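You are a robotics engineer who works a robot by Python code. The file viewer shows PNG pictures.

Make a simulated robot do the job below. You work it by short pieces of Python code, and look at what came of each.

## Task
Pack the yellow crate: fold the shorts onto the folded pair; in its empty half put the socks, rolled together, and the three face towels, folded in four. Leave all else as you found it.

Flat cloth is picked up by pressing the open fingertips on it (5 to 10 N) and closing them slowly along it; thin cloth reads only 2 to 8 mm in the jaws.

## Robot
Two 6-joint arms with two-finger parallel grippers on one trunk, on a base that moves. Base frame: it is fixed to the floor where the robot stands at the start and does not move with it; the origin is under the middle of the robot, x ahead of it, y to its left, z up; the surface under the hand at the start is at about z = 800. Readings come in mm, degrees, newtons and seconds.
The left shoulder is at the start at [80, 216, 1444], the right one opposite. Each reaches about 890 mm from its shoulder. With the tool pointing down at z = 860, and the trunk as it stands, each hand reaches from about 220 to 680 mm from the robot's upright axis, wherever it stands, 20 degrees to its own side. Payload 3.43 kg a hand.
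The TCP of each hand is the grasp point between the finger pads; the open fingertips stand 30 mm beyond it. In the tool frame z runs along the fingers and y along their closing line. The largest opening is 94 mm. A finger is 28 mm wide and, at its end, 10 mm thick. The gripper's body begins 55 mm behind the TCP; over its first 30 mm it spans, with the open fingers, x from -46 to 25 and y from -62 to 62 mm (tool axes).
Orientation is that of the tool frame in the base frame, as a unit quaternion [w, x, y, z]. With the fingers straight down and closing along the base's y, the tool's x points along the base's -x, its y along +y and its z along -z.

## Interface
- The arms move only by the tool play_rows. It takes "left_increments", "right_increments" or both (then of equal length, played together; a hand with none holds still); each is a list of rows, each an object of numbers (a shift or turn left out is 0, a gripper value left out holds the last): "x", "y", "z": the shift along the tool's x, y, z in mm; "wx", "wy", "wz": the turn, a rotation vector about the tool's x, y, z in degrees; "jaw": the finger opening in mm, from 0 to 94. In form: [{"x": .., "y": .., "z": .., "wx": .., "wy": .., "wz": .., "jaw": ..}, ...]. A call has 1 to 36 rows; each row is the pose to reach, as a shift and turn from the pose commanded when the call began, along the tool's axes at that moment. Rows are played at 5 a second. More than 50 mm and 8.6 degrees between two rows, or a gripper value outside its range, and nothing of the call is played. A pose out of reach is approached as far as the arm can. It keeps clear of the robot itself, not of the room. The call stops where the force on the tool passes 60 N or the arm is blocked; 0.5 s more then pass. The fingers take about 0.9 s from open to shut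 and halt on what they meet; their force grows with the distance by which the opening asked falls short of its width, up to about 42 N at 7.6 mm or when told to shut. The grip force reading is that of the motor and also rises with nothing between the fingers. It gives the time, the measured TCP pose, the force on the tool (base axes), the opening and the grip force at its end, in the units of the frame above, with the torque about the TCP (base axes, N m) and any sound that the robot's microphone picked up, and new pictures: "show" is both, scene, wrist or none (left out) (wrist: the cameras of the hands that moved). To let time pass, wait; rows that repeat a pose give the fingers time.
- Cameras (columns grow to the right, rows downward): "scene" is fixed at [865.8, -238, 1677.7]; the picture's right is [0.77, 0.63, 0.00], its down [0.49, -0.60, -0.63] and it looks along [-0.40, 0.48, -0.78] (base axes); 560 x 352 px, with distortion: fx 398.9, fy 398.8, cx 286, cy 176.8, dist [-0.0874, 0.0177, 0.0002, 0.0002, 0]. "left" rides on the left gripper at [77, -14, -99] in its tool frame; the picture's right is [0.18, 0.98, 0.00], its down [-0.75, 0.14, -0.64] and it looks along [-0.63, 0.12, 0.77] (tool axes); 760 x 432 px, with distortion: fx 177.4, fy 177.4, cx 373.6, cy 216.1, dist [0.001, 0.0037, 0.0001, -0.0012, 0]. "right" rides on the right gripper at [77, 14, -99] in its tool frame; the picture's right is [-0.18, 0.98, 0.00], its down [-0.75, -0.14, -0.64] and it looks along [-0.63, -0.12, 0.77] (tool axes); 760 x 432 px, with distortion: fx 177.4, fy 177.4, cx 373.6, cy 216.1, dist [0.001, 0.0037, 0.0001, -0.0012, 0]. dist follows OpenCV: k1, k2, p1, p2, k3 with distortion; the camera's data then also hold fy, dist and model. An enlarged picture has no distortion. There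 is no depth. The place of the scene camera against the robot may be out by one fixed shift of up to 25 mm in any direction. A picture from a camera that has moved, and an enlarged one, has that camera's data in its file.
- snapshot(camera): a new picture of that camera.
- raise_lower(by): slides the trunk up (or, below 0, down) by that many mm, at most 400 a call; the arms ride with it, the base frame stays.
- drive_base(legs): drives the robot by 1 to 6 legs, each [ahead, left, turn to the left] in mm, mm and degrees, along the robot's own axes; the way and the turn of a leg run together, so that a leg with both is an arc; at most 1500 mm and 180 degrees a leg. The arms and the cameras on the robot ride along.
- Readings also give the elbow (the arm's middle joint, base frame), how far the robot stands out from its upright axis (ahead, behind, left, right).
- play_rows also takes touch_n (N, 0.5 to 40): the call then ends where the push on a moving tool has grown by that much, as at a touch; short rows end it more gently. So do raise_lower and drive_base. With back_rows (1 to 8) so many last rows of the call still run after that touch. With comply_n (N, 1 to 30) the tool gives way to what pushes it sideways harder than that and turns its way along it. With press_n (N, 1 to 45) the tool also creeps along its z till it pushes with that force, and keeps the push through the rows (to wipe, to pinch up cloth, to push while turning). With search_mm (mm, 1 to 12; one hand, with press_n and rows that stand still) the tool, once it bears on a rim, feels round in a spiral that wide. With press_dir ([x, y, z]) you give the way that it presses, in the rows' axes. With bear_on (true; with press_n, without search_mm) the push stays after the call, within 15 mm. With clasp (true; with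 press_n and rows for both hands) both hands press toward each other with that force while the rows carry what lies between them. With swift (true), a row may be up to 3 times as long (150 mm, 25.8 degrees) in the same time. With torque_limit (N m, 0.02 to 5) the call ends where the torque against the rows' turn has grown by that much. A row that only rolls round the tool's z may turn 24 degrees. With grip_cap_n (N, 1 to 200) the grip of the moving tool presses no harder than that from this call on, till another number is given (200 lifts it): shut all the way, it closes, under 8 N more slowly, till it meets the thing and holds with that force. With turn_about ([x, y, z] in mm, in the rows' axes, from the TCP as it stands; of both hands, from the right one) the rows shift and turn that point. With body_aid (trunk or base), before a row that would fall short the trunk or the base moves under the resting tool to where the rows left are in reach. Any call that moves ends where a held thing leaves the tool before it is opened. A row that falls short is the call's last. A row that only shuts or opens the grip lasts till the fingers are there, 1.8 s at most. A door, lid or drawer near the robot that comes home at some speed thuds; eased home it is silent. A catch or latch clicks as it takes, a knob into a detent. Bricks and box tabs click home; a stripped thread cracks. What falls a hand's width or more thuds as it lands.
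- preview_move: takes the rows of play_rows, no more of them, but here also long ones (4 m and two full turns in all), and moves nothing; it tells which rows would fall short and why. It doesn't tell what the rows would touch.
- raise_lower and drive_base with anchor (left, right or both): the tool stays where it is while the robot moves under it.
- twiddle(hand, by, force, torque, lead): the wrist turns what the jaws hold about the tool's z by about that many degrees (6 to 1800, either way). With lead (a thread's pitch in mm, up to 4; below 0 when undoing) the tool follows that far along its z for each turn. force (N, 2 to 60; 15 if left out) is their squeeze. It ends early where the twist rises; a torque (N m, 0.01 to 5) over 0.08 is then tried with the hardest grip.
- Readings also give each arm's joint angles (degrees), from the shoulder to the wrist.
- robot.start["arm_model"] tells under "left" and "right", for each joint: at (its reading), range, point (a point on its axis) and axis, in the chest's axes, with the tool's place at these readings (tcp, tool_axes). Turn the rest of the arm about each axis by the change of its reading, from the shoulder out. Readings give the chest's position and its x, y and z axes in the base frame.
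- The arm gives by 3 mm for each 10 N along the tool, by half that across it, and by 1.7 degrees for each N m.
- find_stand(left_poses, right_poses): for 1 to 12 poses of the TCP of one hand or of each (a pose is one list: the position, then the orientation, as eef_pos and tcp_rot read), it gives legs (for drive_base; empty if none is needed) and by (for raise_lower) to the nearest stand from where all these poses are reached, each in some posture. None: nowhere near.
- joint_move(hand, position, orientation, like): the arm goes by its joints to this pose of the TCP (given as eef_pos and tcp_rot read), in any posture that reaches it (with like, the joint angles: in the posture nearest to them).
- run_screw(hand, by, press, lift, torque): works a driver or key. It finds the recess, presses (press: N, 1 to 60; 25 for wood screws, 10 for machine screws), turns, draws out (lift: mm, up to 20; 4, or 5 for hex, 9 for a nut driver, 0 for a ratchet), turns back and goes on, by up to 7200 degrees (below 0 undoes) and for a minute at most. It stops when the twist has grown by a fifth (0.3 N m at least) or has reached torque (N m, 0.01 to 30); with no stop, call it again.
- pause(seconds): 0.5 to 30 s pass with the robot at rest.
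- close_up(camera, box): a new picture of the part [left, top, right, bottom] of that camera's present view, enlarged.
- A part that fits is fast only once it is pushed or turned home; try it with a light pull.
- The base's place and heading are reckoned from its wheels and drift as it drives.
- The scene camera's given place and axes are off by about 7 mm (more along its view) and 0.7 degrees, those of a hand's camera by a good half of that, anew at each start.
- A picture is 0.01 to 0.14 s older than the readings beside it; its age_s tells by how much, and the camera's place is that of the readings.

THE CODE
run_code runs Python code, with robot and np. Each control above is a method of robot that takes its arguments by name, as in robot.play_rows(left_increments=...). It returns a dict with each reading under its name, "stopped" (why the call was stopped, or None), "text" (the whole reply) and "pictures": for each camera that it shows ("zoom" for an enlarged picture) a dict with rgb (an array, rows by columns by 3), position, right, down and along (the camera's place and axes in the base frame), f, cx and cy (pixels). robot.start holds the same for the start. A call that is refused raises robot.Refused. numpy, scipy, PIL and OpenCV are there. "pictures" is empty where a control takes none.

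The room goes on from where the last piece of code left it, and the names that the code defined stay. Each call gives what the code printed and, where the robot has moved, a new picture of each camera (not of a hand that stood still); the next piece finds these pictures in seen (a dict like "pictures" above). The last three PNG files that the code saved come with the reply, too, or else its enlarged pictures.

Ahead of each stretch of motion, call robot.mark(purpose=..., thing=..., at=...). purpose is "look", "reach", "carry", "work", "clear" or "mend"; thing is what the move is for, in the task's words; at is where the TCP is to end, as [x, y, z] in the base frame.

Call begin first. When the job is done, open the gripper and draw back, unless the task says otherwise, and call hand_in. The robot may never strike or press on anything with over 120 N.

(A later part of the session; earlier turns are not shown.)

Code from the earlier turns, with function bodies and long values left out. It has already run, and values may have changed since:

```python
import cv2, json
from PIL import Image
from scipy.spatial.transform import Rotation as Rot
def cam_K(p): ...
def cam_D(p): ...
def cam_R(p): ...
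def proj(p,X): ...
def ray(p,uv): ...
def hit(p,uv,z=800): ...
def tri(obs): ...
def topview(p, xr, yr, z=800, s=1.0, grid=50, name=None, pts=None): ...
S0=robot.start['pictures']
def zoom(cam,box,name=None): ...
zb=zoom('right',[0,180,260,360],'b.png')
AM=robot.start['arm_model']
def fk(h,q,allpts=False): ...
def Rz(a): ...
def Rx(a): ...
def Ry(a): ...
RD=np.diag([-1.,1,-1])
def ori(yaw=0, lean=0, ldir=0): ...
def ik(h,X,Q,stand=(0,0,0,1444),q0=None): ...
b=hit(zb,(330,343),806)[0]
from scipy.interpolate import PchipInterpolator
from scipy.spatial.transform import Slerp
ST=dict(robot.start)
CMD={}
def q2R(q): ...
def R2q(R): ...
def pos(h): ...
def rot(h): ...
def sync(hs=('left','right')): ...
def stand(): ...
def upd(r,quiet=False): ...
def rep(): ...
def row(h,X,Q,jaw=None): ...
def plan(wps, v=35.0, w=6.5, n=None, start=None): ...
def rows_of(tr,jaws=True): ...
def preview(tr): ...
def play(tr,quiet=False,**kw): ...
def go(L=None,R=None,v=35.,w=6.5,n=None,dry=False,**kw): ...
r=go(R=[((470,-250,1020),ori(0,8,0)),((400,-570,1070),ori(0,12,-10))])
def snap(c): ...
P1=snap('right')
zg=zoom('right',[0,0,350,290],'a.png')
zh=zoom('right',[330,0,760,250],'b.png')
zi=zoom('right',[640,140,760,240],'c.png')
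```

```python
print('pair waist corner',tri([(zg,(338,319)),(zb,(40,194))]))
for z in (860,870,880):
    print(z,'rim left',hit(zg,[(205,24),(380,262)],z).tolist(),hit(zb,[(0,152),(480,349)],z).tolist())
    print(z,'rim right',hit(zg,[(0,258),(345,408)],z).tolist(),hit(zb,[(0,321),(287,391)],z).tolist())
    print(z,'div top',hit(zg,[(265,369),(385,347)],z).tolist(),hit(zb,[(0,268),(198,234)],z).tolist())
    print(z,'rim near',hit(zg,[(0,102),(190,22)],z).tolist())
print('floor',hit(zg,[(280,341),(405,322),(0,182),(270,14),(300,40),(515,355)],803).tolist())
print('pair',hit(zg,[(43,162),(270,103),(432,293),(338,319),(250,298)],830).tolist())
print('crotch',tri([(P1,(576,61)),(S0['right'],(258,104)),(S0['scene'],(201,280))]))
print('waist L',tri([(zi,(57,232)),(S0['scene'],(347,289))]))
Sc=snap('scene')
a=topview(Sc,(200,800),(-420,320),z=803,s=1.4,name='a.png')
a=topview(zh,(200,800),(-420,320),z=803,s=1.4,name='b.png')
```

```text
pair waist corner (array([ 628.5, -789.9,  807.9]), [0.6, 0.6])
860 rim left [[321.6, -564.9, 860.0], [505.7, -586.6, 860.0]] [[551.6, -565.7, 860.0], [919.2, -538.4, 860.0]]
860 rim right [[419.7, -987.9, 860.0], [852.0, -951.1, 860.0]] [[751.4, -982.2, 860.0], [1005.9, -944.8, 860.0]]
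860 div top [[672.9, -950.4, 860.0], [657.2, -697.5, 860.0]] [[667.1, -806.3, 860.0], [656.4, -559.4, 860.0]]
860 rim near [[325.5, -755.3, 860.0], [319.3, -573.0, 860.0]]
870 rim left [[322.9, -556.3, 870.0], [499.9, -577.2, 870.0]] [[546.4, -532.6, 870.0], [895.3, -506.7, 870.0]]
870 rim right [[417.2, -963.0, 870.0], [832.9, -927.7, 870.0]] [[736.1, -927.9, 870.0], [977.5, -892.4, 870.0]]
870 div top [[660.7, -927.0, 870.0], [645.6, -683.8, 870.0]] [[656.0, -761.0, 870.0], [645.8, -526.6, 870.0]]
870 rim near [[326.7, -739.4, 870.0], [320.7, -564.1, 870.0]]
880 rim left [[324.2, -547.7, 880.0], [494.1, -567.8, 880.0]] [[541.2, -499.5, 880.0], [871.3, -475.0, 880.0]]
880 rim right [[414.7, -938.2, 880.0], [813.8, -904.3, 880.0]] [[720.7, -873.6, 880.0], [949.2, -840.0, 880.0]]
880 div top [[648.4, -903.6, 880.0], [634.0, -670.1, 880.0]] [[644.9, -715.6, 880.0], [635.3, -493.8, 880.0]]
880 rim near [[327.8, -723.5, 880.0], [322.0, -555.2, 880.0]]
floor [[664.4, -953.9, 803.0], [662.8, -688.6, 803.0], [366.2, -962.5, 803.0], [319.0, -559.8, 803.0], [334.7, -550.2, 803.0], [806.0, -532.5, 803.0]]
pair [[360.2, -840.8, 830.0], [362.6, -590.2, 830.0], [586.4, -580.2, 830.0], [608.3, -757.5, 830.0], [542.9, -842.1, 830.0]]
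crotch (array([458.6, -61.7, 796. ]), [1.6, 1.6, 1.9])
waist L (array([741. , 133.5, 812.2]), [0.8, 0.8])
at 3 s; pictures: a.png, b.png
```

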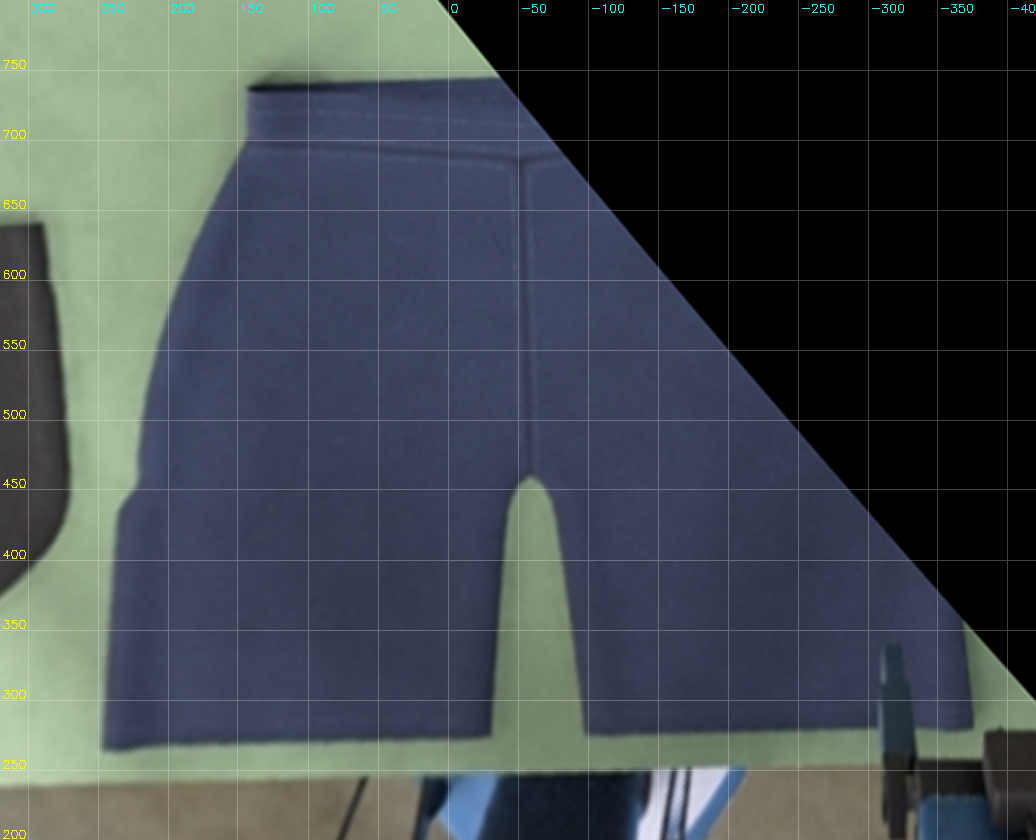

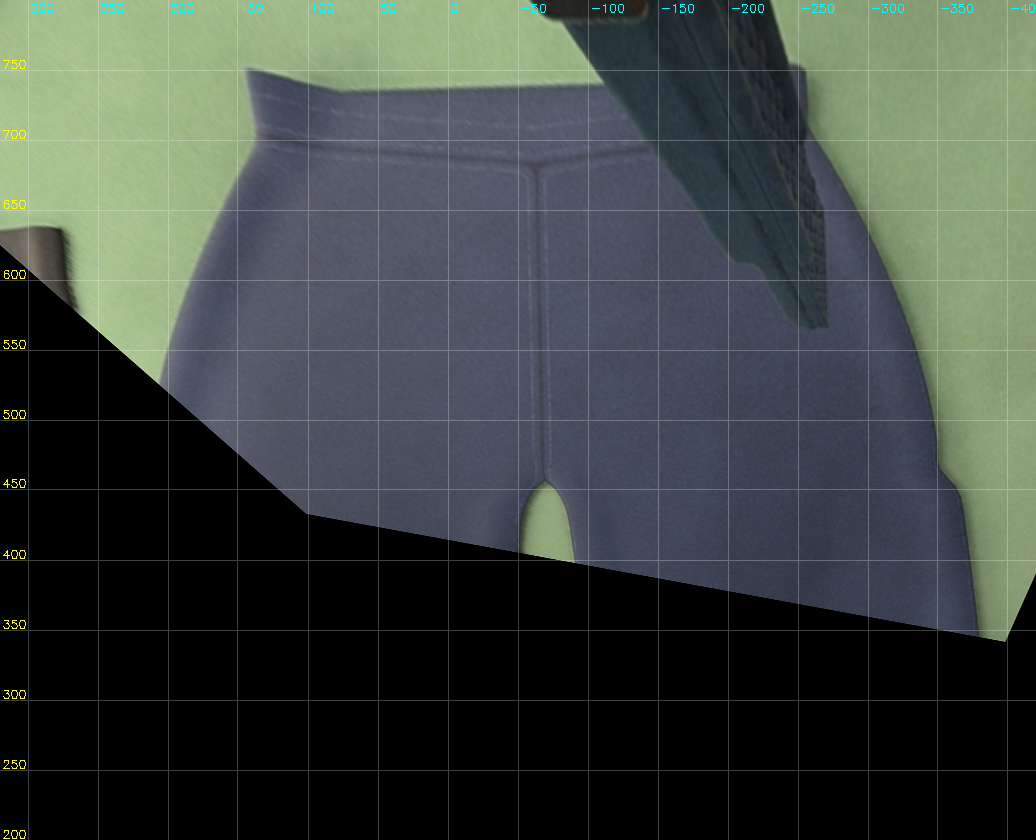

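```python
zj=zoom('scene',[0,0,260,290],'a.png')
def hity(p,uv,y=0):
    d=ray(p,uv);t=(y-p['position'][1])/d[:,1];return (p['position']+d*t[:,None]).round(0)
print('column left/right edge on y=0',hity(Sc,[(45,120),(100,95),(105,225),(148,215),(0,35),(55,25)]).tolist())
print('rod',hity(Sc,[(72,0),(178,198)]).tolist(),hity(Sc,[(72,0),(178,198)],150).tolist())
for z in (100,200,300): print(z,hit(Sc,[(95,270),(97,250),(150,207),(160,213)],z).tolist())
im=cv2.resize(Sc['rgb'][:300,:260],None,fx=3,fy=3,interpolation=cv2.INTER_CUBIC)
for z in range(200,1500,100):
    for x,c in((0,(255,0,0)),(100,(0,255,0))):
        u=proj(Sc,[x,0,z])[0]
        if np.isfinite(u).all(): cv2.circle(im,(int(u[0]*3),int(u[1]*3)),3,c,-1);cv2.putText(im,str(z),(int(u[0]*3)+4,int(u[1]*3)),0,.4,c,1)
Image.fromarray(im).save('b.png')
```

```text
column left/right edge on y=0 [[-422.0, 0.0, 751.0], [193.0, 0.0, 1177.0], [-553.0, 0.0, -72.0], [142.0, 0.0, 698.0], [-348.0, 0.0, 1114.0], [123.0, 0.0, 1307.0]]
rod [[247.0, -0.0, 1392.0], [369.0, 0.0, 985.0]] [[-143.0, 150.0, 1212.0], [56.0, 150.0, 548.0]]
100 [[-253.0, -189.5, 100.0], [-330.2, -126.0, 100.0], [-329.5, 180.8, 100.0], [-264.4, 189.8, 100.0]]
200 [[-182.1, -192.6, 200.0], [-254.4, -133.1, 200.0], [-253.7, 154.3, 200.0], [-192.7, 162.6, 200.0]]
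300 [[-111.2, -195.7, 300.0], [-178.6, -140.2, 300.0], [-178.0, 127.7, 300.0], [-121.1, 135.5, 300.0]]
at 3 s; pictures: a.png, b.png
```

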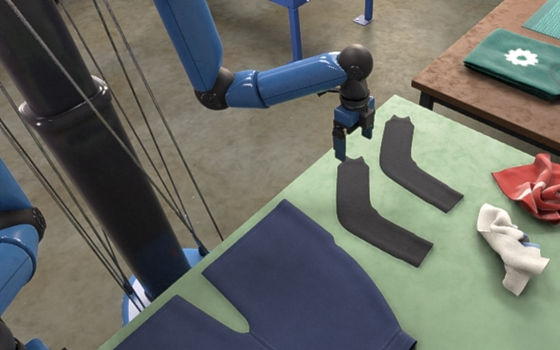

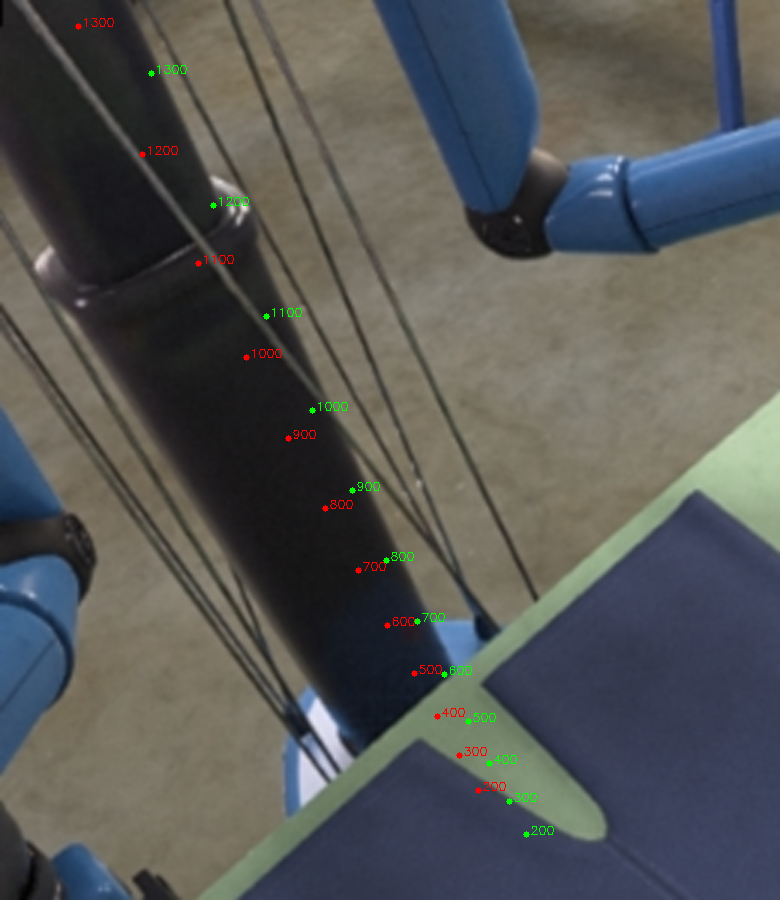

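```python
def segd(a,b,c,d):
    s=np.linspace(0,1,15)[:,None];P=a+(b-a)*s;Q=c+(d-c)*s
    return np.linalg.norm(P[:,None]-Q[None],axis=2).min()
def links(X,Q,P): return [(P[1],P[3]),(P[3],P[5]),(P[5],np.array(X)-Q[:,2]*60)]
def marg(h,q):
    r=np.array(AM[h]['range']);m=np.minimum(q-r[:,0],r[:,1]-q);m[2]=99;m[3]=min(q[3]-12,147-q[3]);return m.min(),int(m.argmin())
def chk(st,L=None,R=None,tag=''):
    o={};s=tag+' '
    for h,p in(('left',L),('right',R)):
        if p is None: continue
        q,e,P=ik(h,p[0],p[1],st);o[h]=links(p[0],p[1],P);m=marg(h,q)
        s+=f"{h[0]}: {q[[0,1,3,4,5,6]].round(0).astype(int).tolist()} e{e:.0f} m{m[0]:.0f}(j{m[1]}) elb{P[3].round(0).astype(int).tolist()} | "
    if len(o)==2: s+='clear %.0f'%min(segd(*a,*b) for a in o['left'] for b in o['right'])
    print(s)
def chktr(tr,st=None,step=3):
    st=st or stand();N=len(next(iter(tr.values())));q0={h:np.array(ST[h+'_joint angles']) for h in('left','right')};wm={h:(99,0,0) for h in q0};we={h:0 for h in q0};wc=(1e9,0);ez=1e9
    for i in list(range(0,N,step))+[N-1]:
        o={}
        for h in q0:
            X,Q=(tr[h][i][:2] if h in tr else CMD[h][:2])
            q,e,P=ik(h,X,Q,st,q0[h]);q0[h]=q;o[h]=links(X,Q,P);m=marg(h,q);ez=min(ez,P[3][2])
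            if m[0]<wm[h][0]: wm[h]=(round(m[0],1),m[1],i)
            we[h]=max(we[h],e)
        c=min(segd(*a,*b) for a in o['left'] for b in o['right'])
        if c<wc[0]: wc=(round(c),i)
    print('N',N,'margin(deg,joint,row)',wm,'err',{h:round(e,1) for h,e in we.items()},'clear',wc,'elbow z',round(ez),'q end',{h:q0[h].round(0).tolist() for h in tr})
A=np.array([310,212,830.]);B=np.array([700,108,830.])
for st in [(70,320,-20,1330),(80,330,-25,1330),(80,300,-20,1320),(90,340,-22,1335)]:
    chk(st,(B,ori(0)),(A,ori(0)),str(st))
    chk(st,(B+[0,-45,100],ori(0)),(A+[0,-50,140],ori(0)),'   up')
    chk(st,(B+[0,-45,100],ori(0,10,0)),(A+[0,-50,140],ori(0,20,0)),'   up lean')
A2=np.array([318,-345,840.]);B2=np.array([705,-228,840.])
for st in [(80,-215,0,1330),(90,-280,0,1330),(90,-260,-5,1330)]:
    chk(st,(B2,ori(0,25,70)),(A2,ori(0,30,90)),str(st))
```

```text
(70, 320, -20, 1330) l: [-19, 59, 12, 0, -71, 39] e1 m0(j3) elb[475, 289, 1173] | r: [-47, -13, 121, 0, -109, 27] e0 m6(j5) elb[31, 70, 969] | clear 228
   up l: [-22, 59, 30, 0, -89, 42] e0 m18(j3) elb[464, 275, 1176] | r: [-37, -18, 143, 0, -115, 17] e70 m0(j5) elb[-3, 68, 974] | clear 234
   up lean l: [-24, 50, 48, -7, -91, 44] e0 m24(j5) elb[435, 286, 1125] | r: [-43, -16, 147, -9, -114, 19] e18 m0(j3) elb[13, 65, 971] | clear 205
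(80, 330, -25, 1330) l: [-15, 45, 39, 0, -85, 40] e0 m27(j3) elb[461, 309, 1102] | r: [-49, -12, 121, 0, -109, 24] e0 m6(j5) elb[25, 84, 968] | clear 191
   up l: [-18, 51, 45, 0, -97, 43] e0 m18(j5) elb[467, 282, 1134] | r: [-39, -17, 142, 0, -115, 14] e71 m0(j5) elb[-7, 84, 973] | clear 222
   up lean l: [-21, 45, 57, -7, -95, 44] e0 m20(j5) elb[441, 290, 1100] | r: [-44, -15, 147, -7, -114, 15] e14 m0(j3) elb[5, 81, 971] | clear 209
(80, 300, -20, 1320) l: [-18, 45, 42, 0, -87, 38] e0 m28(j5) elb[452, 301, 1091] | r: [-52, -12, 123, 0, -111, 32] e0 m4(j5) elb[46, 48, 958] | clear 176
   up l: [-21, 52, 47, 0, -99, 41] e0 m16(j5) elb[459, 273, 1124] | r: [-42, -19, 145, 0, -115, 22] e77 m0(j5) elb[4, 39, 965] | clear 209
   up lean l: [-23, 45, 59, -7, -97, 42] e0 m18(j5) elb[434, 281, 1091] | r: [-50, -15, 147, -12, -115, 24] e25 m0(j5) elb[31, 41, 961] | clear 195
(90, 340, -22, 1335) l: [-19, 50, 28, 0, -79, 41] e0 m16(j3) elb[472, 309, 1133] | r: [-46, -16, 123, 0, -107, 24] e0 m8(j5) elb[23, 83, 977] | clear 213
   up l: [-22, 55, 37, 0, -92, 44] e0 m23(j5) elb[472, 286, 1160] | r: [-35, -21, 145, 0, -115, 13] e64 m0(j5) elb[-9, 89, 983] | clear 238
   up lean l: [-25, 48, 51, -7, -92, 46] e0 m23(j5) elb[446, 296, 1120] | r: [-41, -19, 147, -7, -110, 15] e27 m0(j3) elb[3, 83, 981] | clear 216
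(80, -215, 0, 1330) l: [-31, 48, 32, -25, -86, 34] e0 m20(j3) elb[413, -152, 1117] | r: [6, -32, 131, 30, -101, -1] e0 m14(j5) elb[0, -414, 1003] | clear 305
(90, -280, 0, 1330) l: [-26, 36, 54, -25, -93, 25] e0 m22(j5) elb[389, -171, 1060] | r: [-18, -33, 131, 28, -89, 20] e0 m16(j3) elb[14, -546, 1005] | clear 266
(90, -260, -5, 1330) l: [-23, 34, 59, -25, -95, 26] e0 m20(j5) elb[393, -161, 1049] | r: [-17, -30, 130, 29, -93, 15] e0 m17(j3) elb[5, -512, 997] | clear 270
at 3 s; pictures: none, as the robot has not moved
```

```python
ZM={}
for h in('left','right'):
    X,Q,P=fk(h,np.zeros(7),True);m=AM[h]
    # axes at zero
    ax=[]
    for i in range(7):
        if i==2: ax.append(np.zeros(3));continue
        q=np.zeros(7);q[i]=10;ax.append(Rot.from_matrix(fk(h,q)[1]@Q.T).as_rotvec()/np.radians(10))
    ZM[h]=dict(X=X,Q=Q,P=P,ax=np.array(ax));print(h,X,Q.round(2).tolist(),P.round(1).tolist(),np.array(ax).round(2).tolist())
```

```text
left [  79.8  215.6 -884.8] [[-1.0, -0.0, 0.0], [-0.0, 1.0, 0.0], [-0.0, 0.0, -1.0]] [[79.7, 215.5, 102.1], [79.7, 215.5, 0.2], [79.7, 215.5, -108.5], [116.7, 215.5, -362.2], [79.7, 215.5, -463.9], [79.7, 215.5, -679.8], [79.8, 215.6, -749.8]] [[-0.0, -0.0, 1.0], [-0.0, -1.0, -0.0], [0.0, 0.0, 0.0], [-0.0, -1.0, -0.0], [-0.0, -0.0, 1.0], [0.0, -1.0, -0.0], [-0.0, -0.0, 1.0]]
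right [  79.8 -215.7 -884.9] [[-1.0, -0.0, 0.0], [-0.0, 1.0, 0.0], [-0.0, 0.0, -1.0]] [[79.7, -215.8, 102.1], [79.7, -215.8, 0.2], [79.7, -215.8, -108.6], [116.7, -215.7, -362.2], [79.8, -215.8, -463.9], [79.8, -215.7, -679.9], [79.8, -215.7, -749.9]] [[0.0, 0.0, -1.0], [0.0, -1.0, -0.0], [0.0, 0.0, 0.0], [0.0, -1.0, -0.0], [0.0, 0.0, -1.0], [0.0, -1.0, -0.0], [0.0, 0.0, -1.0]]
at 3 s; pictures: none, as the robot has not moved
```

```python
L1=np.hypot(37,362.3);a1=np.arctan2(37,362.3);L2=np.hypot(37,317.7);a2=np.arctan2(-37,317.7)
def _rz(a): c,s=np.cos(a),np.sin(a);return np.array([[c,-s,0],[s,c,0],[0,0,1]])
def _ry(a): c,s=np.cos(a),np.sin(a);return np.array([[c,0,s],[0,1,0],[-s,0,c]])
def ik(h,X,Q,st=None,q0=None):
    st=st or stand();sg=1 if h=='left' else -1
    B=_rz(np.radians(st[2]));O=np.array([st[0],st[1],st[3]]);S=np.array([79.7,215.6*sg,0])
    Wc=B.T@(np.array(X,float)-205*Q[:,2]-O)-S;Qc=B.T@Q
    az=np.arctan2(Wc[1],Wc[0]);r=np.hypot(Wc[0],Wc[1]);d=np.hypot(r,Wc[2]);e=max(0,d-(L1+L2-.01))
    c=np.clip((d*d-L1*L1-L2*L2)/(2*L1*L2),-1,1);b=np.arccos(c)
    th=np.arctan2(r,-Wc[2])-np.arctan2(L2*np.sin(b),L1+L2*np.cos(b))
    q2=th-a1;q4=b+a1-a2
    M=(_rz(az)@_ry(-(q2+q4))).T@Qc@RD.T
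    # M=Rz(a)Ry(p)Rz(c), p=-q6>0
    p=np.arccos(np.clip(M[2,2],-1,1));a=np.arctan2(M[1,2],M[0,2]);cc=np.arctan2(M[2,1],-M[2,0])
    q=np.degrees([az*sg,q2,0,q4,a*sg,-p,cc*sg])
    E=S+_rz(az)@np.array([L1*np.sin(th),0,-L1*np.cos(th)])
    P=np.array([S,S,S,E,E,S+Wc,S+Wc])@B.T+O
    return q,e,P
print(ik('right',pos('right'),rot('right'))[0],ST['right_joint angles']);print(ik('left',pos('left'),rot('left'))[0],ST['left_joint angles'])
def score(st,poses):
    m=99
    for Lp,Rp in poses:
        o=[]
        for h,p in(('left',Lp),('right',Rp)):
            if p is None: continue
            q,e,P=ik(h,p[0],p[1],st);mm=marg(h,q)[0];mm=min(mm,(q[3]-12)/2.5)-e;m=min(m,mm);o.append(links(p[0],p[1],P))
        if len(o)==2: m=min(m,(min(segd(*a,*b) for a in o[0] for b in o[1])-140)/4)
    return m
import itertools
def search(poses,xs,ys,hs,zs,top=6):
    res=sorted([(score(st,poses),st) for st in itertools.product(xs,ys,hs,zs)],key=lambda t:-t[0])
    for s,st in res[:top]: print(round(s,1),st)
    return res[0][1]
A=np.array([315,212,830.]);B=np.array([695,110,830.])
print('beta');search([((B,ori(0)),(A,ori(0))),((B+[0,-50,100],ori(0,10,0)),(A+[0,-55,120],ori(0,20,20)))],(60,90),range(240,420,20),range(-40,-5,5),range(1320,1420,15))
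print('alpha');search([((A,ori(0)),(B,ori(0))),((A+[0,-55,120],ori(0,20,-40)),(B+[0,-50,100],ori(0,10,0)))],(30,60,90),range(40,360,20),range(-15,30,5),range(1320,1420,15))
```

```text
[  22.3    6.5    0.   118.     3.4 -115.2  -20.8] [22.7, 6.7, 0.0, 117.8, 3.5, -115.1, -21.0]
[  35.9   -0.6    0.   110.9   -0.1 -110.3  -35.7] [35.3, -0.4, 0.0, 110.7, -0.1, -110.3, -35.4]
beta
14.1 (90, 360, -40, 1395)
13.9 (90, 340, -40, 1410)
13.5 (90, 320, -35, 1410)
13.0 (90, 380, -40, 1380)
12.8 (90, 360, -40, 1380)
12.5 (90, 340, -35, 1395)
alpha
17.7 (60, 80, 25, 1410)
17.4 (60, 100, 25, 1410)
17.1 (60, 120, 20, 1410)
17.0 (60, 60, 25, 1410)
16.6 (30, 100, 25, 1395)
16.5 (60, 100, 20, 1410)
at 3 s; pictures: none, as the robot has not moved
```

```python
A2=np.array([320,-340,842.]);B2=np.array([700,-225,842.])
for la in (15,30):
  print('alpha end',la);search([((A2,ori(0,la,90)),(B2,ori(0,la,90))),((A2+[0,55,120],ori(0,20,40)),(B2+[0,50,90],ori(0,15,60)))],(60,90),range(-700,-200,20),range(0,55,5),(1395,1410,1444))
print('beta end');search([((B2,ori(0,25,90)),(A2,ori(0,30,90))),((B2+[0,50,90],ori(0,15,60)),(A2+[0,55,120],ori(0,20,40)))],(60,90),range(-500,0,20),range(-40,10,5),(1395,1410))
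```

```text
alpha end 15
14.2 (90, -560, 50, 1410)
14.0 (90, -540, 45, 1410)
13.3 (90, -500, 45, 1444)
13.2 (90, -580, 50, 1395)
13.2 (90, -480, 40, 1444)
13.2 (90, -520, 50, 1444)
alpha end 30
13.5 (90, -600, 50, 1410)
13.4 (90, -600, 50, 1395)
13.3 (90, -500, 40, 1444)
13.2 (90, -560, 50, 1444)
13.1 (90, -580, 45, 1395)
12.9 (90, -620, 50, 1395)
beta end
13.3 (90, -260, -15, 1410)
13.2 (60, -240, -25, 1410)
12.1 (60, -220, -30, 1410)
12.1 (90, -260, -20, 1410)
12.1 (60, -240, -20, 1395)
12.0 (60, -200, -30, 1410)
at 3 s; pictures: none, as the robot has not moved
```

```python
print('beta');search([((B,ori(0)),(A,ori(0))),((B+[0,-50,90],ori(0,10,0)),(A+[0,-55,110],ori(0,25,20)))],(55,),range(200,420,10),range(-30,-15,5),range(1320,1420,10))
print('beta end');search([((B2,ori(0,25,80)),(A2,ori(0,30,90))),((B2+[0,50,80],ori(0,15,60)),(A2+[0,55,110],ori(0,25,40)))],(55,),range(-400,0,20),range(-25,10,5),(1360,1370,1380,1390))
print('alpha');search([((A,ori(0)),(B,ori(0))),((A+[0,-55,120],ori(0,20,-40)),(B+[0,-50,100],ori(0,10,0)))],(55,),range(40,360,20),range(-15,30,5),range(1360,1400,10))
print('alpha end');search([((A2,ori(0,30,90)),(B2,ori(0,25,80))),((A2+[0,55,110],ori(0,25,20)),(B2+[0,50,80],ori(0,15,60)))],(55,),range(-700,-200,20),range(0,35,5),(1360,1370,1380,1390))
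```

```text
beta
10.0 (55, 300, -30, 1380)
10.0 (55, 310, -30, 1370)
9.9 (55, 290, -30, 1390)
9.8 (55, 320, -30, 1360)
9.7 (55, 280, -30, 1400)
9.6 (55, 260, -30, 1410)
beta end
13.3 (55, -240, -20, 1390)
13.2 (55, -260, -20, 1390)
12.8 (55, -220, -20, 1390)
12.7 (55, -260, -15, 1380)
12.5 (55, -260, -15, 1390)
12.2 (55, -180, -25, 1390)
alpha
15.4 (55, 120, 20, 1390)
14.9 (55, 100, 20, 1390)
14.8 (55, 60, 25, 1390)
14.7 (55, 80, 25, 1390)
14.5 (55, 140, 15, 1390)
14.4 (55, 100, 25, 1390)
alpha end
6.2 (55, -500, 30, 1390)
5.6 (55, -520, 30, 1380)
5.0 (55, -480, 30, 1390)
4.6 (55, -500, 30, 1380)
4.3 (55, -520, 30, 1370)
3.9 (55, -480, 25, 1390)
at 3 s; pictures: none, as the robot has not moved
```

```python
def leg(fr,to):
    th=np.radians(to[2]-fr[2]);d=Rz(fr[2])[:2,:2].T@(np.array(to[:2],float)-fr[:2])
    if abs(th)>1e-4:
        V=np.array([[np.sin(th),-(1-np.cos(th))],[1-np.cos(th),np.sin(th)]])/th;d=np.linalg.solve(V,d)
    return [float(d[0]),float(d[1]),float(to[2]-fr[2])]
def drive(*tos,**kw):
    fr=np.array(stand()[:3]);legs=[]
    for to in tos: legs.append(leg(fr,to));fr=np.array(to,float)
    r=robot.drive_base(legs=legs,**kw);upd(r);sync();return r
def trunk(z,**kw):
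    r=robot.raise_lower(by=float(z-stand()[3]),**kw);upd(r);sync();return r
robot.mark(purpose='reach',thing='shorts',at=[695,110,830])
r=drive((55,300,-30));print(r['text'])
r=trunk(1380)
```

```text
t 5.9 stop: None | stand (49.8, 300.5, -29.1, 1444.1)
  left [566.0, 489.7, 953.6] z [0.0, 0.0, -1.0] y [0.48, 0.87, 0.0] F [-1.9, 1.6, -0.2] jaw 93.8 0.1 q [35.3, -0.4, 0.0, 110.8, -0.1, -110.4, -35.4]
  right [268.2, -228.6, 1035.0] z [0.14, -0.09, -0.99] y [0.48, 0.87, -0.01] F [-0.1, 0.3, 0.1] jaw 93.8 0.0 q [22.6, 6.6, 0.0, 117.9, 3.4, -115.1, -20.9]
clock: 5.9
left_eef_pos: [566.0, 489.7, 953.6]
left_tcp_rot: [0.0, 0.25, 0.968, 0.002]
left_contact_force: [-1.9, 1.6, -0.2]
left_ft_torque: [-0.12, -0.16, -0.1]
left_grip_width: 93.8
left_finger_force: 0.1
left_joint angles: [35.3, -0.4, 0.0, 110.8, -0.1, -110.4, -35.4]
left_elbow: [258.0, 457.0, 1082.0]
right_eef_pos: [268.2, -228.6, 1035.0]
right_tcp_rot: [0.081, 0.249, 0.965, -0.026]
right_contact_force: [-0.1, 0.3, 0.1]
right_ft_torque: [0.08, -0.17, 0.14]
right_grip_width: 93.8
right_finger_force: 0.0
right_joint angles: [22.6, 6.6, 0.0, 117.9, 3.4, -115.1, -20.9]
right_elbow: [64.0, 14.0, 1089.0]
trunk travel left (down, up): [-776.0, 64.0]
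robot x, y, heading: [49.8, 300.5, -29.1]
stands out: [480.0, 370.0, 480.0, 420.0]
chest position: [48.1, 300.0, 1444.1]
chest axes: [[0.8754, -0.4835, -0.0001], [0.4835, 0.8754, 0.0022], [-0.001, -0.002, 1.0]]
t 7.2 stop: None | stand (48.5, 300.6, -28.9, 1380.6)
  left [567.2, 492.0, 889.0] z [0.0, 0.0, -1.0] y [0.48, 0.87, 0.0] F [-1.4, 1.5, -0.1] jaw 93.8 0.1 q [35.3, -0.4, 0.0, 110.8, -0.1, -110.3, -35.4]
  right [269.8, -226.3, 972.1] z [0.14, -0.09, -0.99] y [0.48, 0.88, -0.01] F [-1.4, 1.0, -0.8] jaw 93.8 0.0 q [22.6, 6.6, 0.0, 117.9, 3.4, -115.1, -20.9]
at 7 s; pictures: scene, right, left
```

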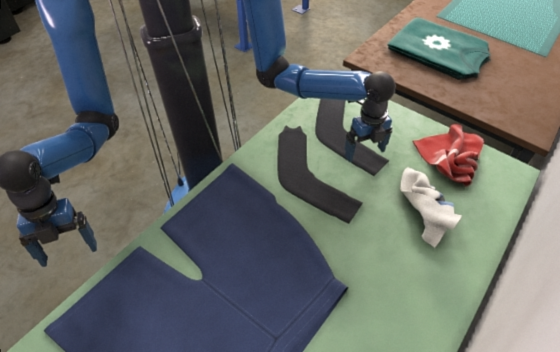

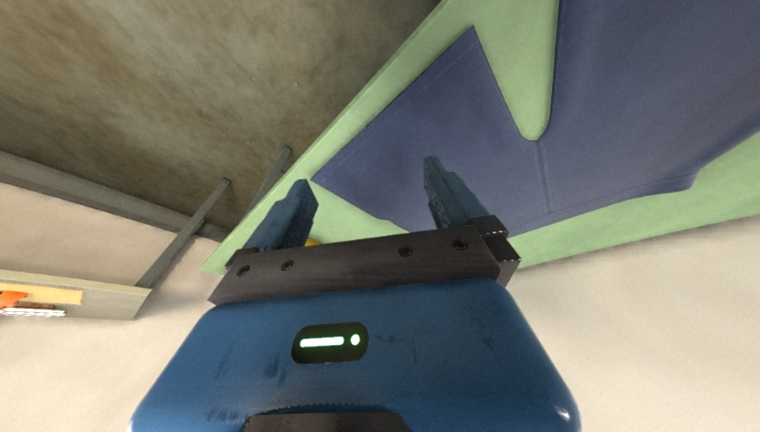

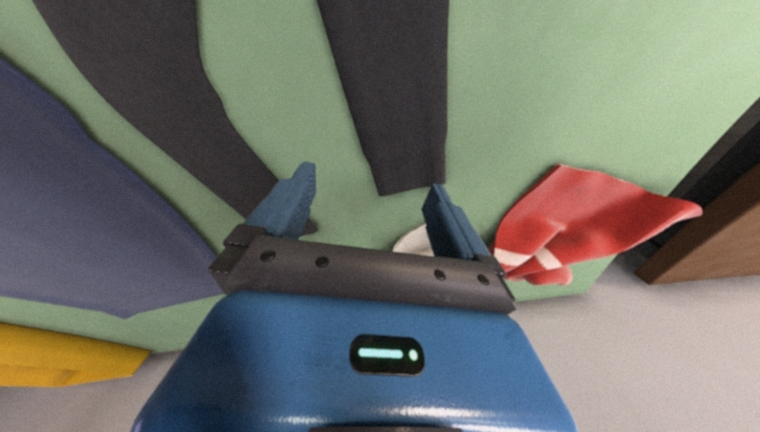

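```python
S2=seen
tr=plan({'left':[((640,320,905),ori(-15),80),((695,110,872),ori(0),56)],'right':[((320,-10,925),ori(-15,8,0),80),((315,212,868),ori(0),56)]})
chktr(tr);preview(tr)
robot.mark(purpose='reach',thing='shorts',at=[315,212,868])
r=play(tr)
pl,pr=snap('left'),snap('right')
topview(pl,(580,800),(-20,240),z=803,s=3,grid=20,name='a.png');topview(pr,(200,420),(80,340),z=803,s=3,grid=20,name='b.png');
```

```text
N 15 margin(deg,joint,row) {'left': (np.float64(3.4), 5, 3), 'right': (np.float64(-0.0), 5, 0)} err {'left': 0, 'right': 0} clear (161, 14) elbow z 1016 q end {'left': [-7.0, 42.0, 0.0, 45.0, 0.0, -86.0, 36.0], 'right': [-54.0, -3.0, 0.0, 110.0, 0.0, -107.0, 25.0]}
every row is in reach
t 11.4 stop: None | stand (48.4, 300.7, -28.9, 1380.6)
  left [694.8, 109.4, 872.5] z [-0.0, -0.0, -1.0] y [0.0, 1.0, -0.0] F [-2.7, 0.9, -0.2] jaw 57.1 0.0 q [-7.2, 41.6, 0.0, 44.9, 0.1, -86.4, 36.1]
  right [315.4, 211.4, 867.8] z [0.0, -0.0, -1.0] y [0.01, 1.0, 0.0] F [-0.6, 1.1, -0.6] jaw 57.1 0.1 q [-53.2, -3.6, 0.0, 110.4, 0.0, -106.7, 24.7]
at 11 s; pictures: scene, right, left, a.png, b.png
```

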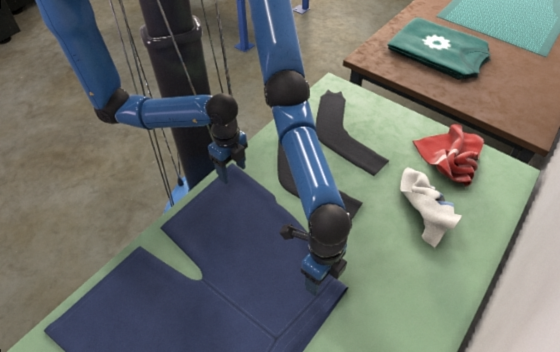

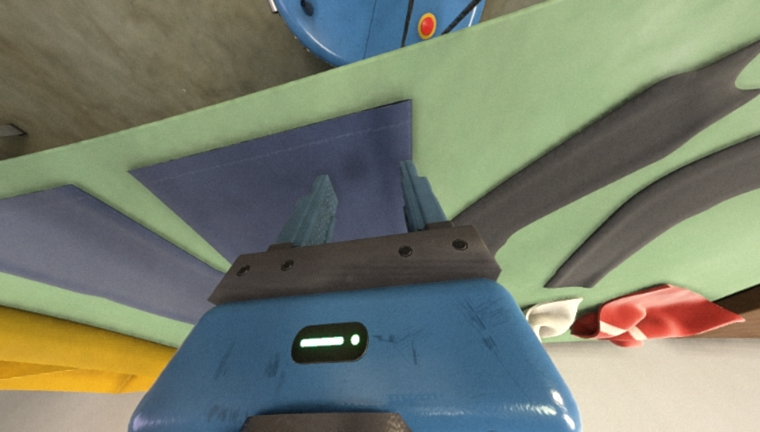

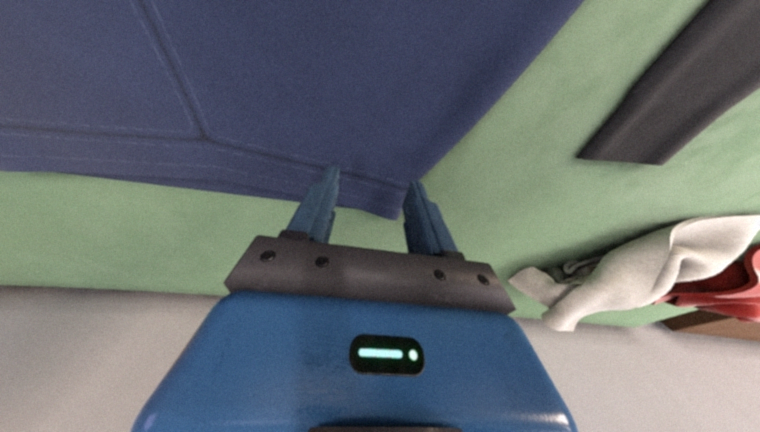

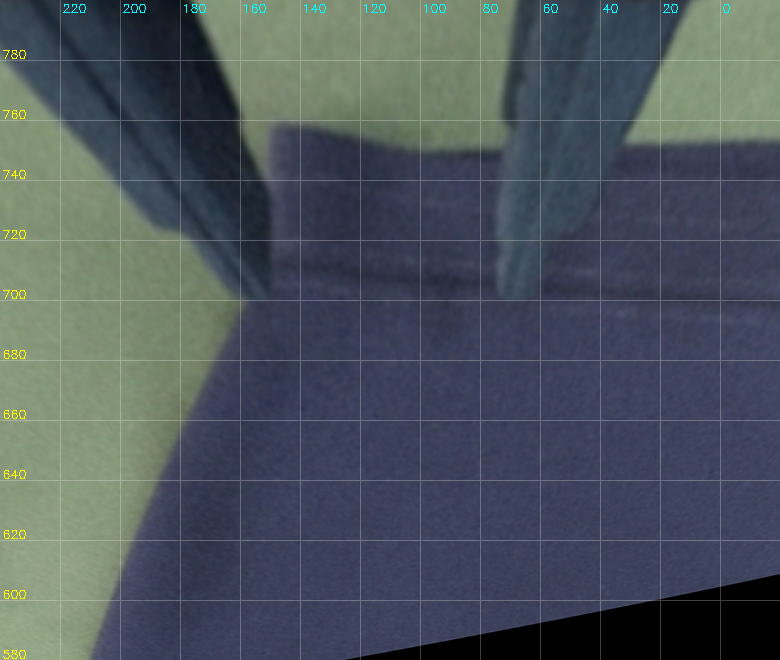

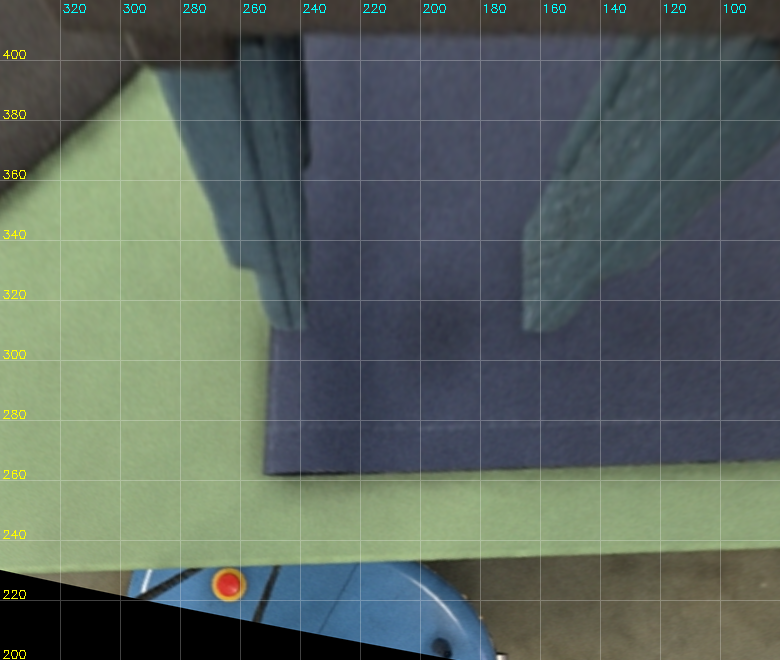

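```python
def pinch(hs,f=7,n0=3,nc=8,**kw):
    k={}
    for h in hs:
        j0=CMD[h][2]
        k[h+'_increments']=[{} for _ in range(n0)]+[{'jaw':float(j)} for j in np.linspace(j0,0,nc+1)[1:]]+[{'jaw':0.}]
    r=robot.play_rows(press_n=f,**k,**kw);upd(r);sync(hs)
    for h in hs: CMD[h][2]=0.
    return r
A=np.array([308,214,830.]);B=np.array([708,114,830.])
chk(stand(),(B,ori(0)),(A,ori(0)))
robot.mark(purpose='reach',thing='shorts',at=A.tolist())
go(L=[(B+[0,0,8],)],R=[(A+[0,0,8],)],v=20)
r=pinch(['left','right']);print(r['text'])
zoom('left',[280,110,480,260],'a.png');zoom('right',[270,110,470,260],'b.png');
```

```text
l: [-6, 54, 12, 0, -66, 35] e1 m0(j3) elb[481, 272, 1197] | r: [-54, -5, 105, 0, -100, 26] e0 m15(j5) elb[20, 76, 1016] | clear 244
t 12.9 stop: None | stand (48.4, 300.6, -28.9, 1380.6)
  left [706.8, 113.8, 838.1] z [-0.0, -0.0, -1.0] y [0.0, 1.0, -0.0] F [-2.6, 0.9, 0.3] jaw 57.1 0.1 q [-6.2, 48.4, 0.0, 25.4, 0.1, -73.7, 35.0]
  right [308.3, 213.5, 837.3] z [0.0, 0.0, -1.0] y [-0.0, 1.0, 0.0] F [0.3, 0.3, 0.3] jaw 57.1 0.1 q [-54.1, -5.1, 0.0, 106.4, 0.0, -101.3, 25.1]
t 22.7 stop: None | stand (48.4, 300.6, -28.9, 1380.6)
  left [707.7, 112.6, 834.2] z [0.0, -0.01, -1.0] y [0.0, 1.0, -0.01] F [-3.9, 1.3, 6.8] jaw 7.8 12.7 q [-6.2, 51.6, 0.0, 17.8, 0.2, -69.1, 34.8]
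  right [308.6, 213.5, 832.8] z [0.01, 0.0, -1.0] y [-0.0, 1.0, 0.0] F [0.0, -0.1, 7.5] jaw 7.1 28.7 q [-53.9, -5.2, 0.0, 105.6, 0.0, -100.1, 24.9]
clock: 22.7
left_eef_pos: [707.7, 112.6, 834.2]
left_tcp_rot: [0.002, 0.002, 1.0, -0.003]
left_contact_force: [-3.9, 1.3, 6.8]
left_mean force: [-3.71, 1.48, 6.64]
left_ft_torque: [-0.06, -0.32, 0.0]
left_grip_width: 7.8
left_finger_force: 12.7
left_joint angles: [-6.2, 51.6, 0.0, 17.8, 0.2, -69.1, 34.8]
left_elbow: [475.0, 277.0, 1185.0]
right_eef_pos: [308.6, 213.5, 832.8]
right_tcp_rot: [0.003, -0.001, 1.0, 0.001]
right_contact_force: [0.0, -0.1, 7.5]
right_mean force: [0.29, -0.05, 6.57]
right_ft_torque: [-0.13, -0.21, 0.09]
right_grip_width: 7.1
right_finger_force: 28.7
right_joint angles: [-53.9, -5.2, 0.0, 105.6, 0.0, -100.1, 24.9]
right_elbow: [19.0, 78.0, 1017.0]
left joints allow a turn about the tool's z of: [200.0, -130.0]
right joints allow a turn about the tool's z of: [140.0, -190.0]
trunk travel left (down, up): [-712.0, 128.0]
robot x, y, heading: [48.4, 300.6, -28.9]
stands out: [720.0, 370.0, 370.0, 370.0]
chest position: [48.3, 303.8, 1380.6]
chest axes: [[0.8754, -0.4833, 0.0011], [0.4833, 0.8754, 0.0003], [-0.0011, 0.0003, 1.0]]
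at 23 s; pictures: scene, right, left, a.png, b.png
```

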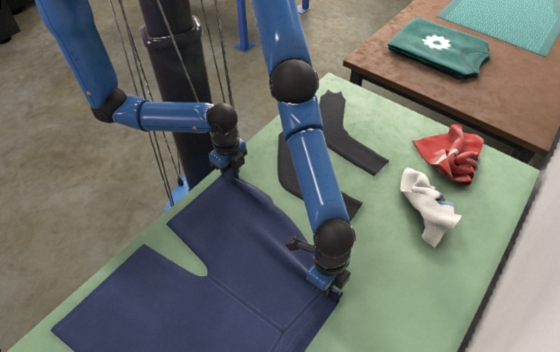

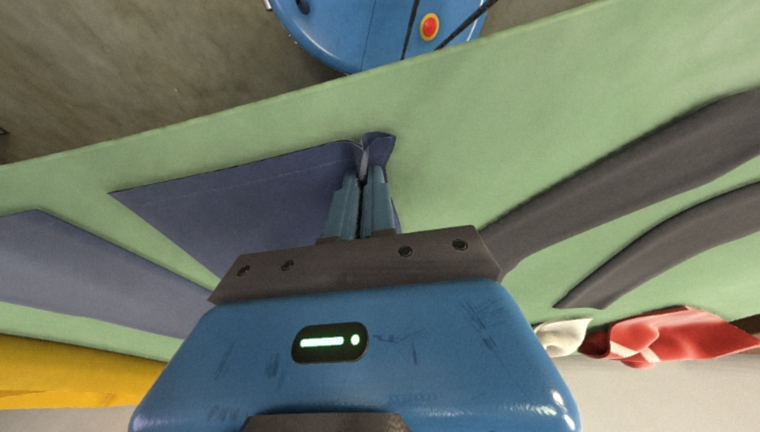

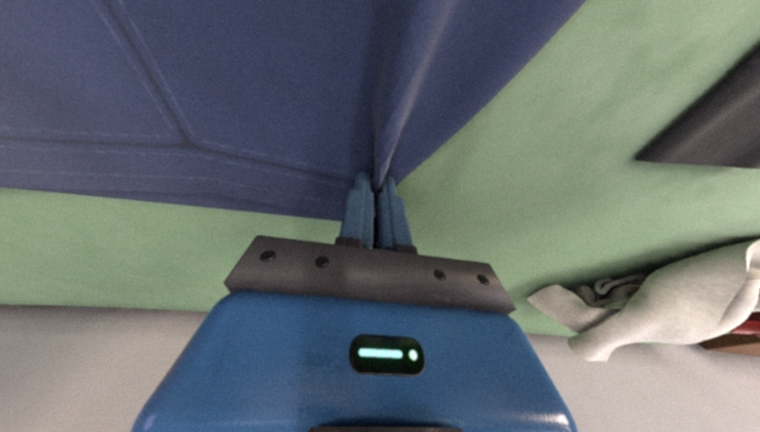

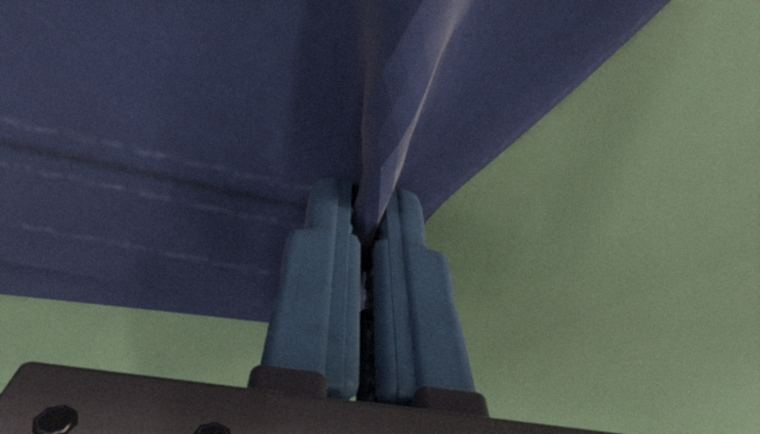

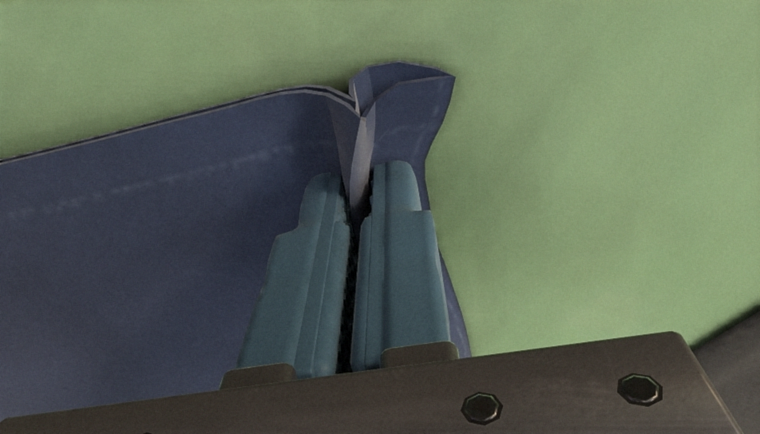

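```python
Sc=snap('scene');pl,pr=snap('left'),snap('right')
topview(Sc,(200,800),(-420,320),z=803,s=1.4,name='a.png');topview(pl,(500,850),(-350,250),z=803,s=1.6,name='b.png');topview(pr,(200,550),(-400,300),z=803,s=1.5,name='c.png');
```

```text
at 23 s; pictures: a.png, b.png, c.png
```

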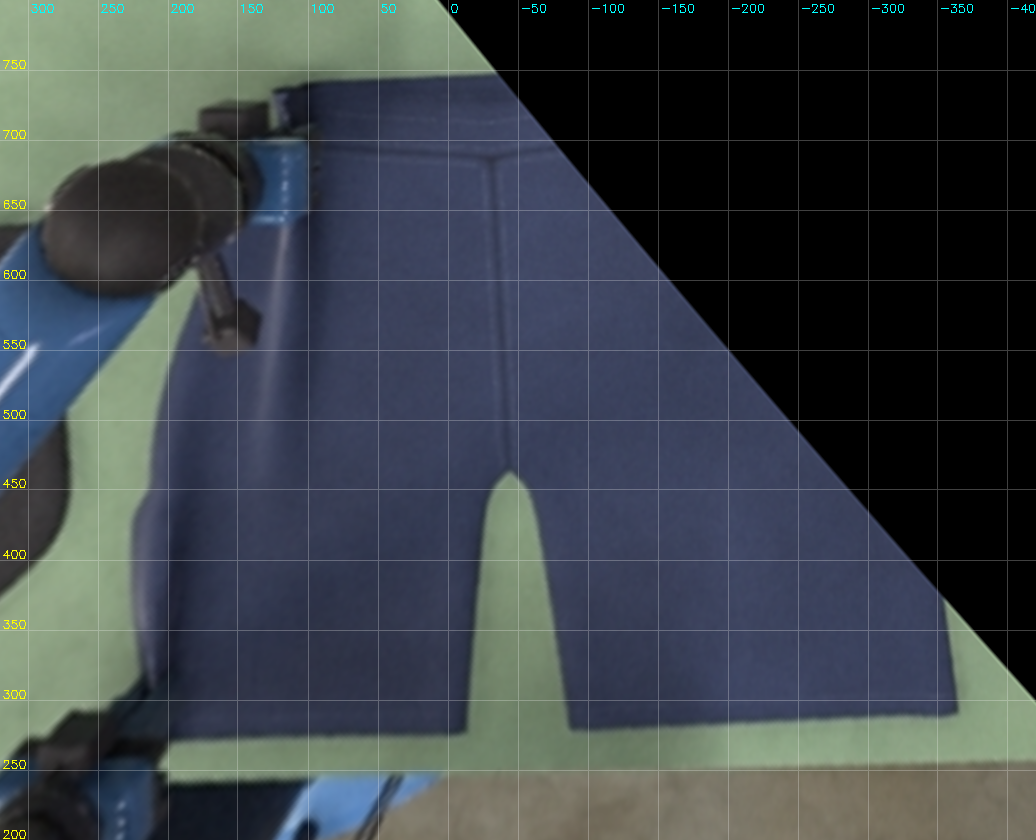

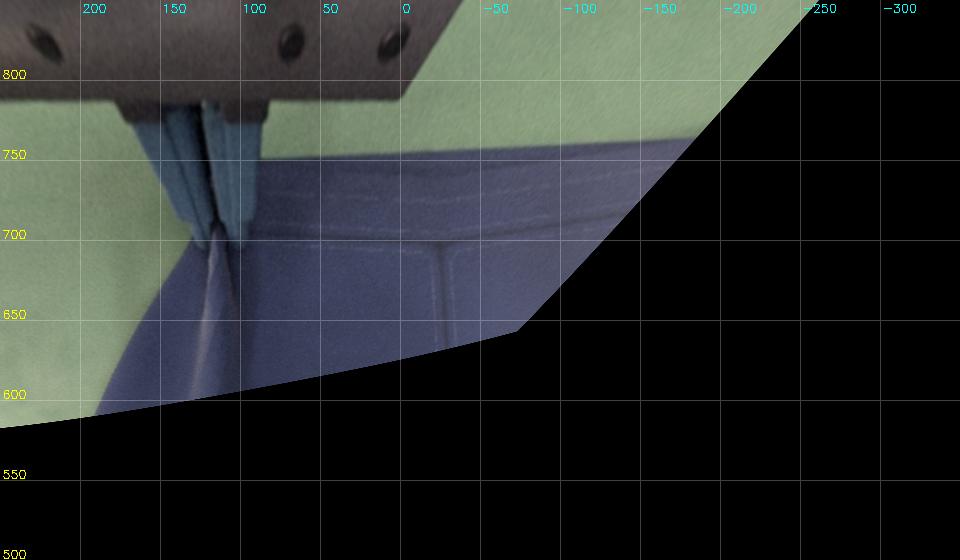

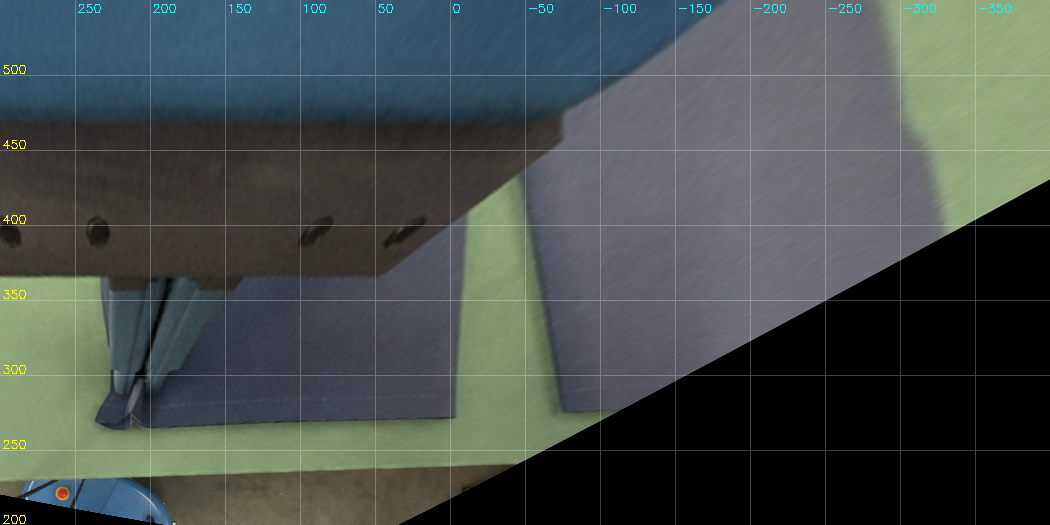

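```python
def tp(tip,Q,jaw=None): return (np.array(tip,float)-30*Q[:,2],Q,jaw)
def tipof(h): return pos(h)+30*rot(h)[:,2]
def ride(p,s0,s1):
    Rr=Rz(s1[2]-s0[2]);return (Rr@(p[0]-[s0[0],s0[1],s0[3]])+[s1[0],s1[1],s1[3]],Rr@p[1])
s0=stand()
pA=tp((314,178,903),ori(-12,27,5));pB=tp((704,80,878),ori(-12,15,-20))
chk(s0,pB,pA)
s1=(42,-262,-1,s0[3])
qA,qB=ride(pA,s0,s1),ride(pB,s0,s1)
print(qA[0]+30*qA[1][:,2],qB[0]+30*qB[1][:,2])
eA=tp((330,-294,812),ori(3,35,90));eB=tp((716,-160,812),ori(3,35,48))
chk(s1,eB,eA)
for t in np.linspace(0,1,6):
    l=np.array(leg(np.array(s0[:3]),s1[:3]))*t;th=np.radians(l[2])+1e-9
    d=Rz(s0[2])[:2,:2]@(np.array([[np.sin(th),-(1-np.cos(th))],[1-np.cos(th),np.sin(th)]])/th)@l[:2]
    s=(s0[0]+d[0],s0[1]+d[1],s0[2]+l[2],s0[3]);a,b=ride(pA,s0,s),ride(pB,s0,s);print(np.round(s),a[0]+30*a[1][:,2],b[0]+30*b[1][:,2])
tr=plan({'left':[pB],'right':[pA]},v=18,w=4);chktr(tr,step=1)
```

```text
l: [-11, 33, 64, -5, -84, 27] e0 m31(j5) elb[400, 304, 1099] | r: [-55, -21, 132, -9, -87, 37] e0 m15(j3) elb[-69, 32, 1028] | clear 211
[ 334.1 -246.1  903. ] [ 724.6 -150.2  878. ]
 l: [-22, 36, 42, -35, -69, 36] e0 m30(j3) elb[347, -142, 1107] | r: [-14, -22, 114, 34, -84, 9] e0 m31(j5) elb[20, -502, 1031] | clear 265
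[  48.  301.  -29. 1381.] [314. 178. 903.] [704.  80. 878.]
[  25.  189.  -23. 1381.] [301.4  93.2 903. ] [699.1  33.6 878. ]
[  13.   76.  -18. 1381.] [297.1   7.6 903. ] [698.7 -13.1 878. ]
[  12.  -37.  -12. 1381.] [301.2 -78.  903. ] [702.9 -59.5 878. ]
[  21. -150.   -7. 1381.] [ 313.5 -162.8  903. ] [ 711.5 -105.4  878. ]
[  42. -262.   -1. 1381.] [ 334.1 -246.1  903. ] [ 724.6 -150.2  878. ]
N 9 margin(deg,joint,row) {'left': (np.float64(15.4), 3, 0), 'right': (np.float64(14.6), 3, 8)} err {'left': 0, 'right': 0} clear (199, 2) elbow z 1016 q end {'left': [-11.0, 33.0, 0.0, 64.0, -5.0, -84.0, 27.0], 'right': [-55.0, -21.0, 0.0, 132.0, -9.0, -87.0, 37.0]}
at 23 s; pictures: none, as the robot has not moved
```

```python
s1=(42,-243,0,s0[3]);chk(s1,eB,eA)
robot.mark(purpose='work',thing='shorts',at=eA[0].round().tolist())
r=play(tr)
```

```text
l: [-25, 39, 35, -36, -68, 40] e0 m23(j3) elb[357, -136, 1124] | r: [-8, -23, 115, 35, -87, 5] e0 m28(j5) elb[15, -474, 1033] | clear 275
t 25.0 stop: None | stand (48.4, 300.6, -28.9, 1380.6)
  left [696.3, 83.2, 902.9] z [0.24, -0.08, -0.97] y [0.21, 0.98, -0.03] F [-2.5, 1.2, -0.2] jaw 6.5 8.4 q [-10.9, 33.5, 0.0, 63.6, -5.1, -83.3, 28.1]
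  right [300.3, 176.8, 926.8] z [0.45, 0.04, -0.89] y [0.18, 0.98, 0.13] F [-0.6, -1.3, -1.3] jaw 4.1 41.9 q [-54.7, -21.0, 0.0, 132.3, -9.3, -86.3, 36.5]
at 25 s; pictures: scene, right, left
```

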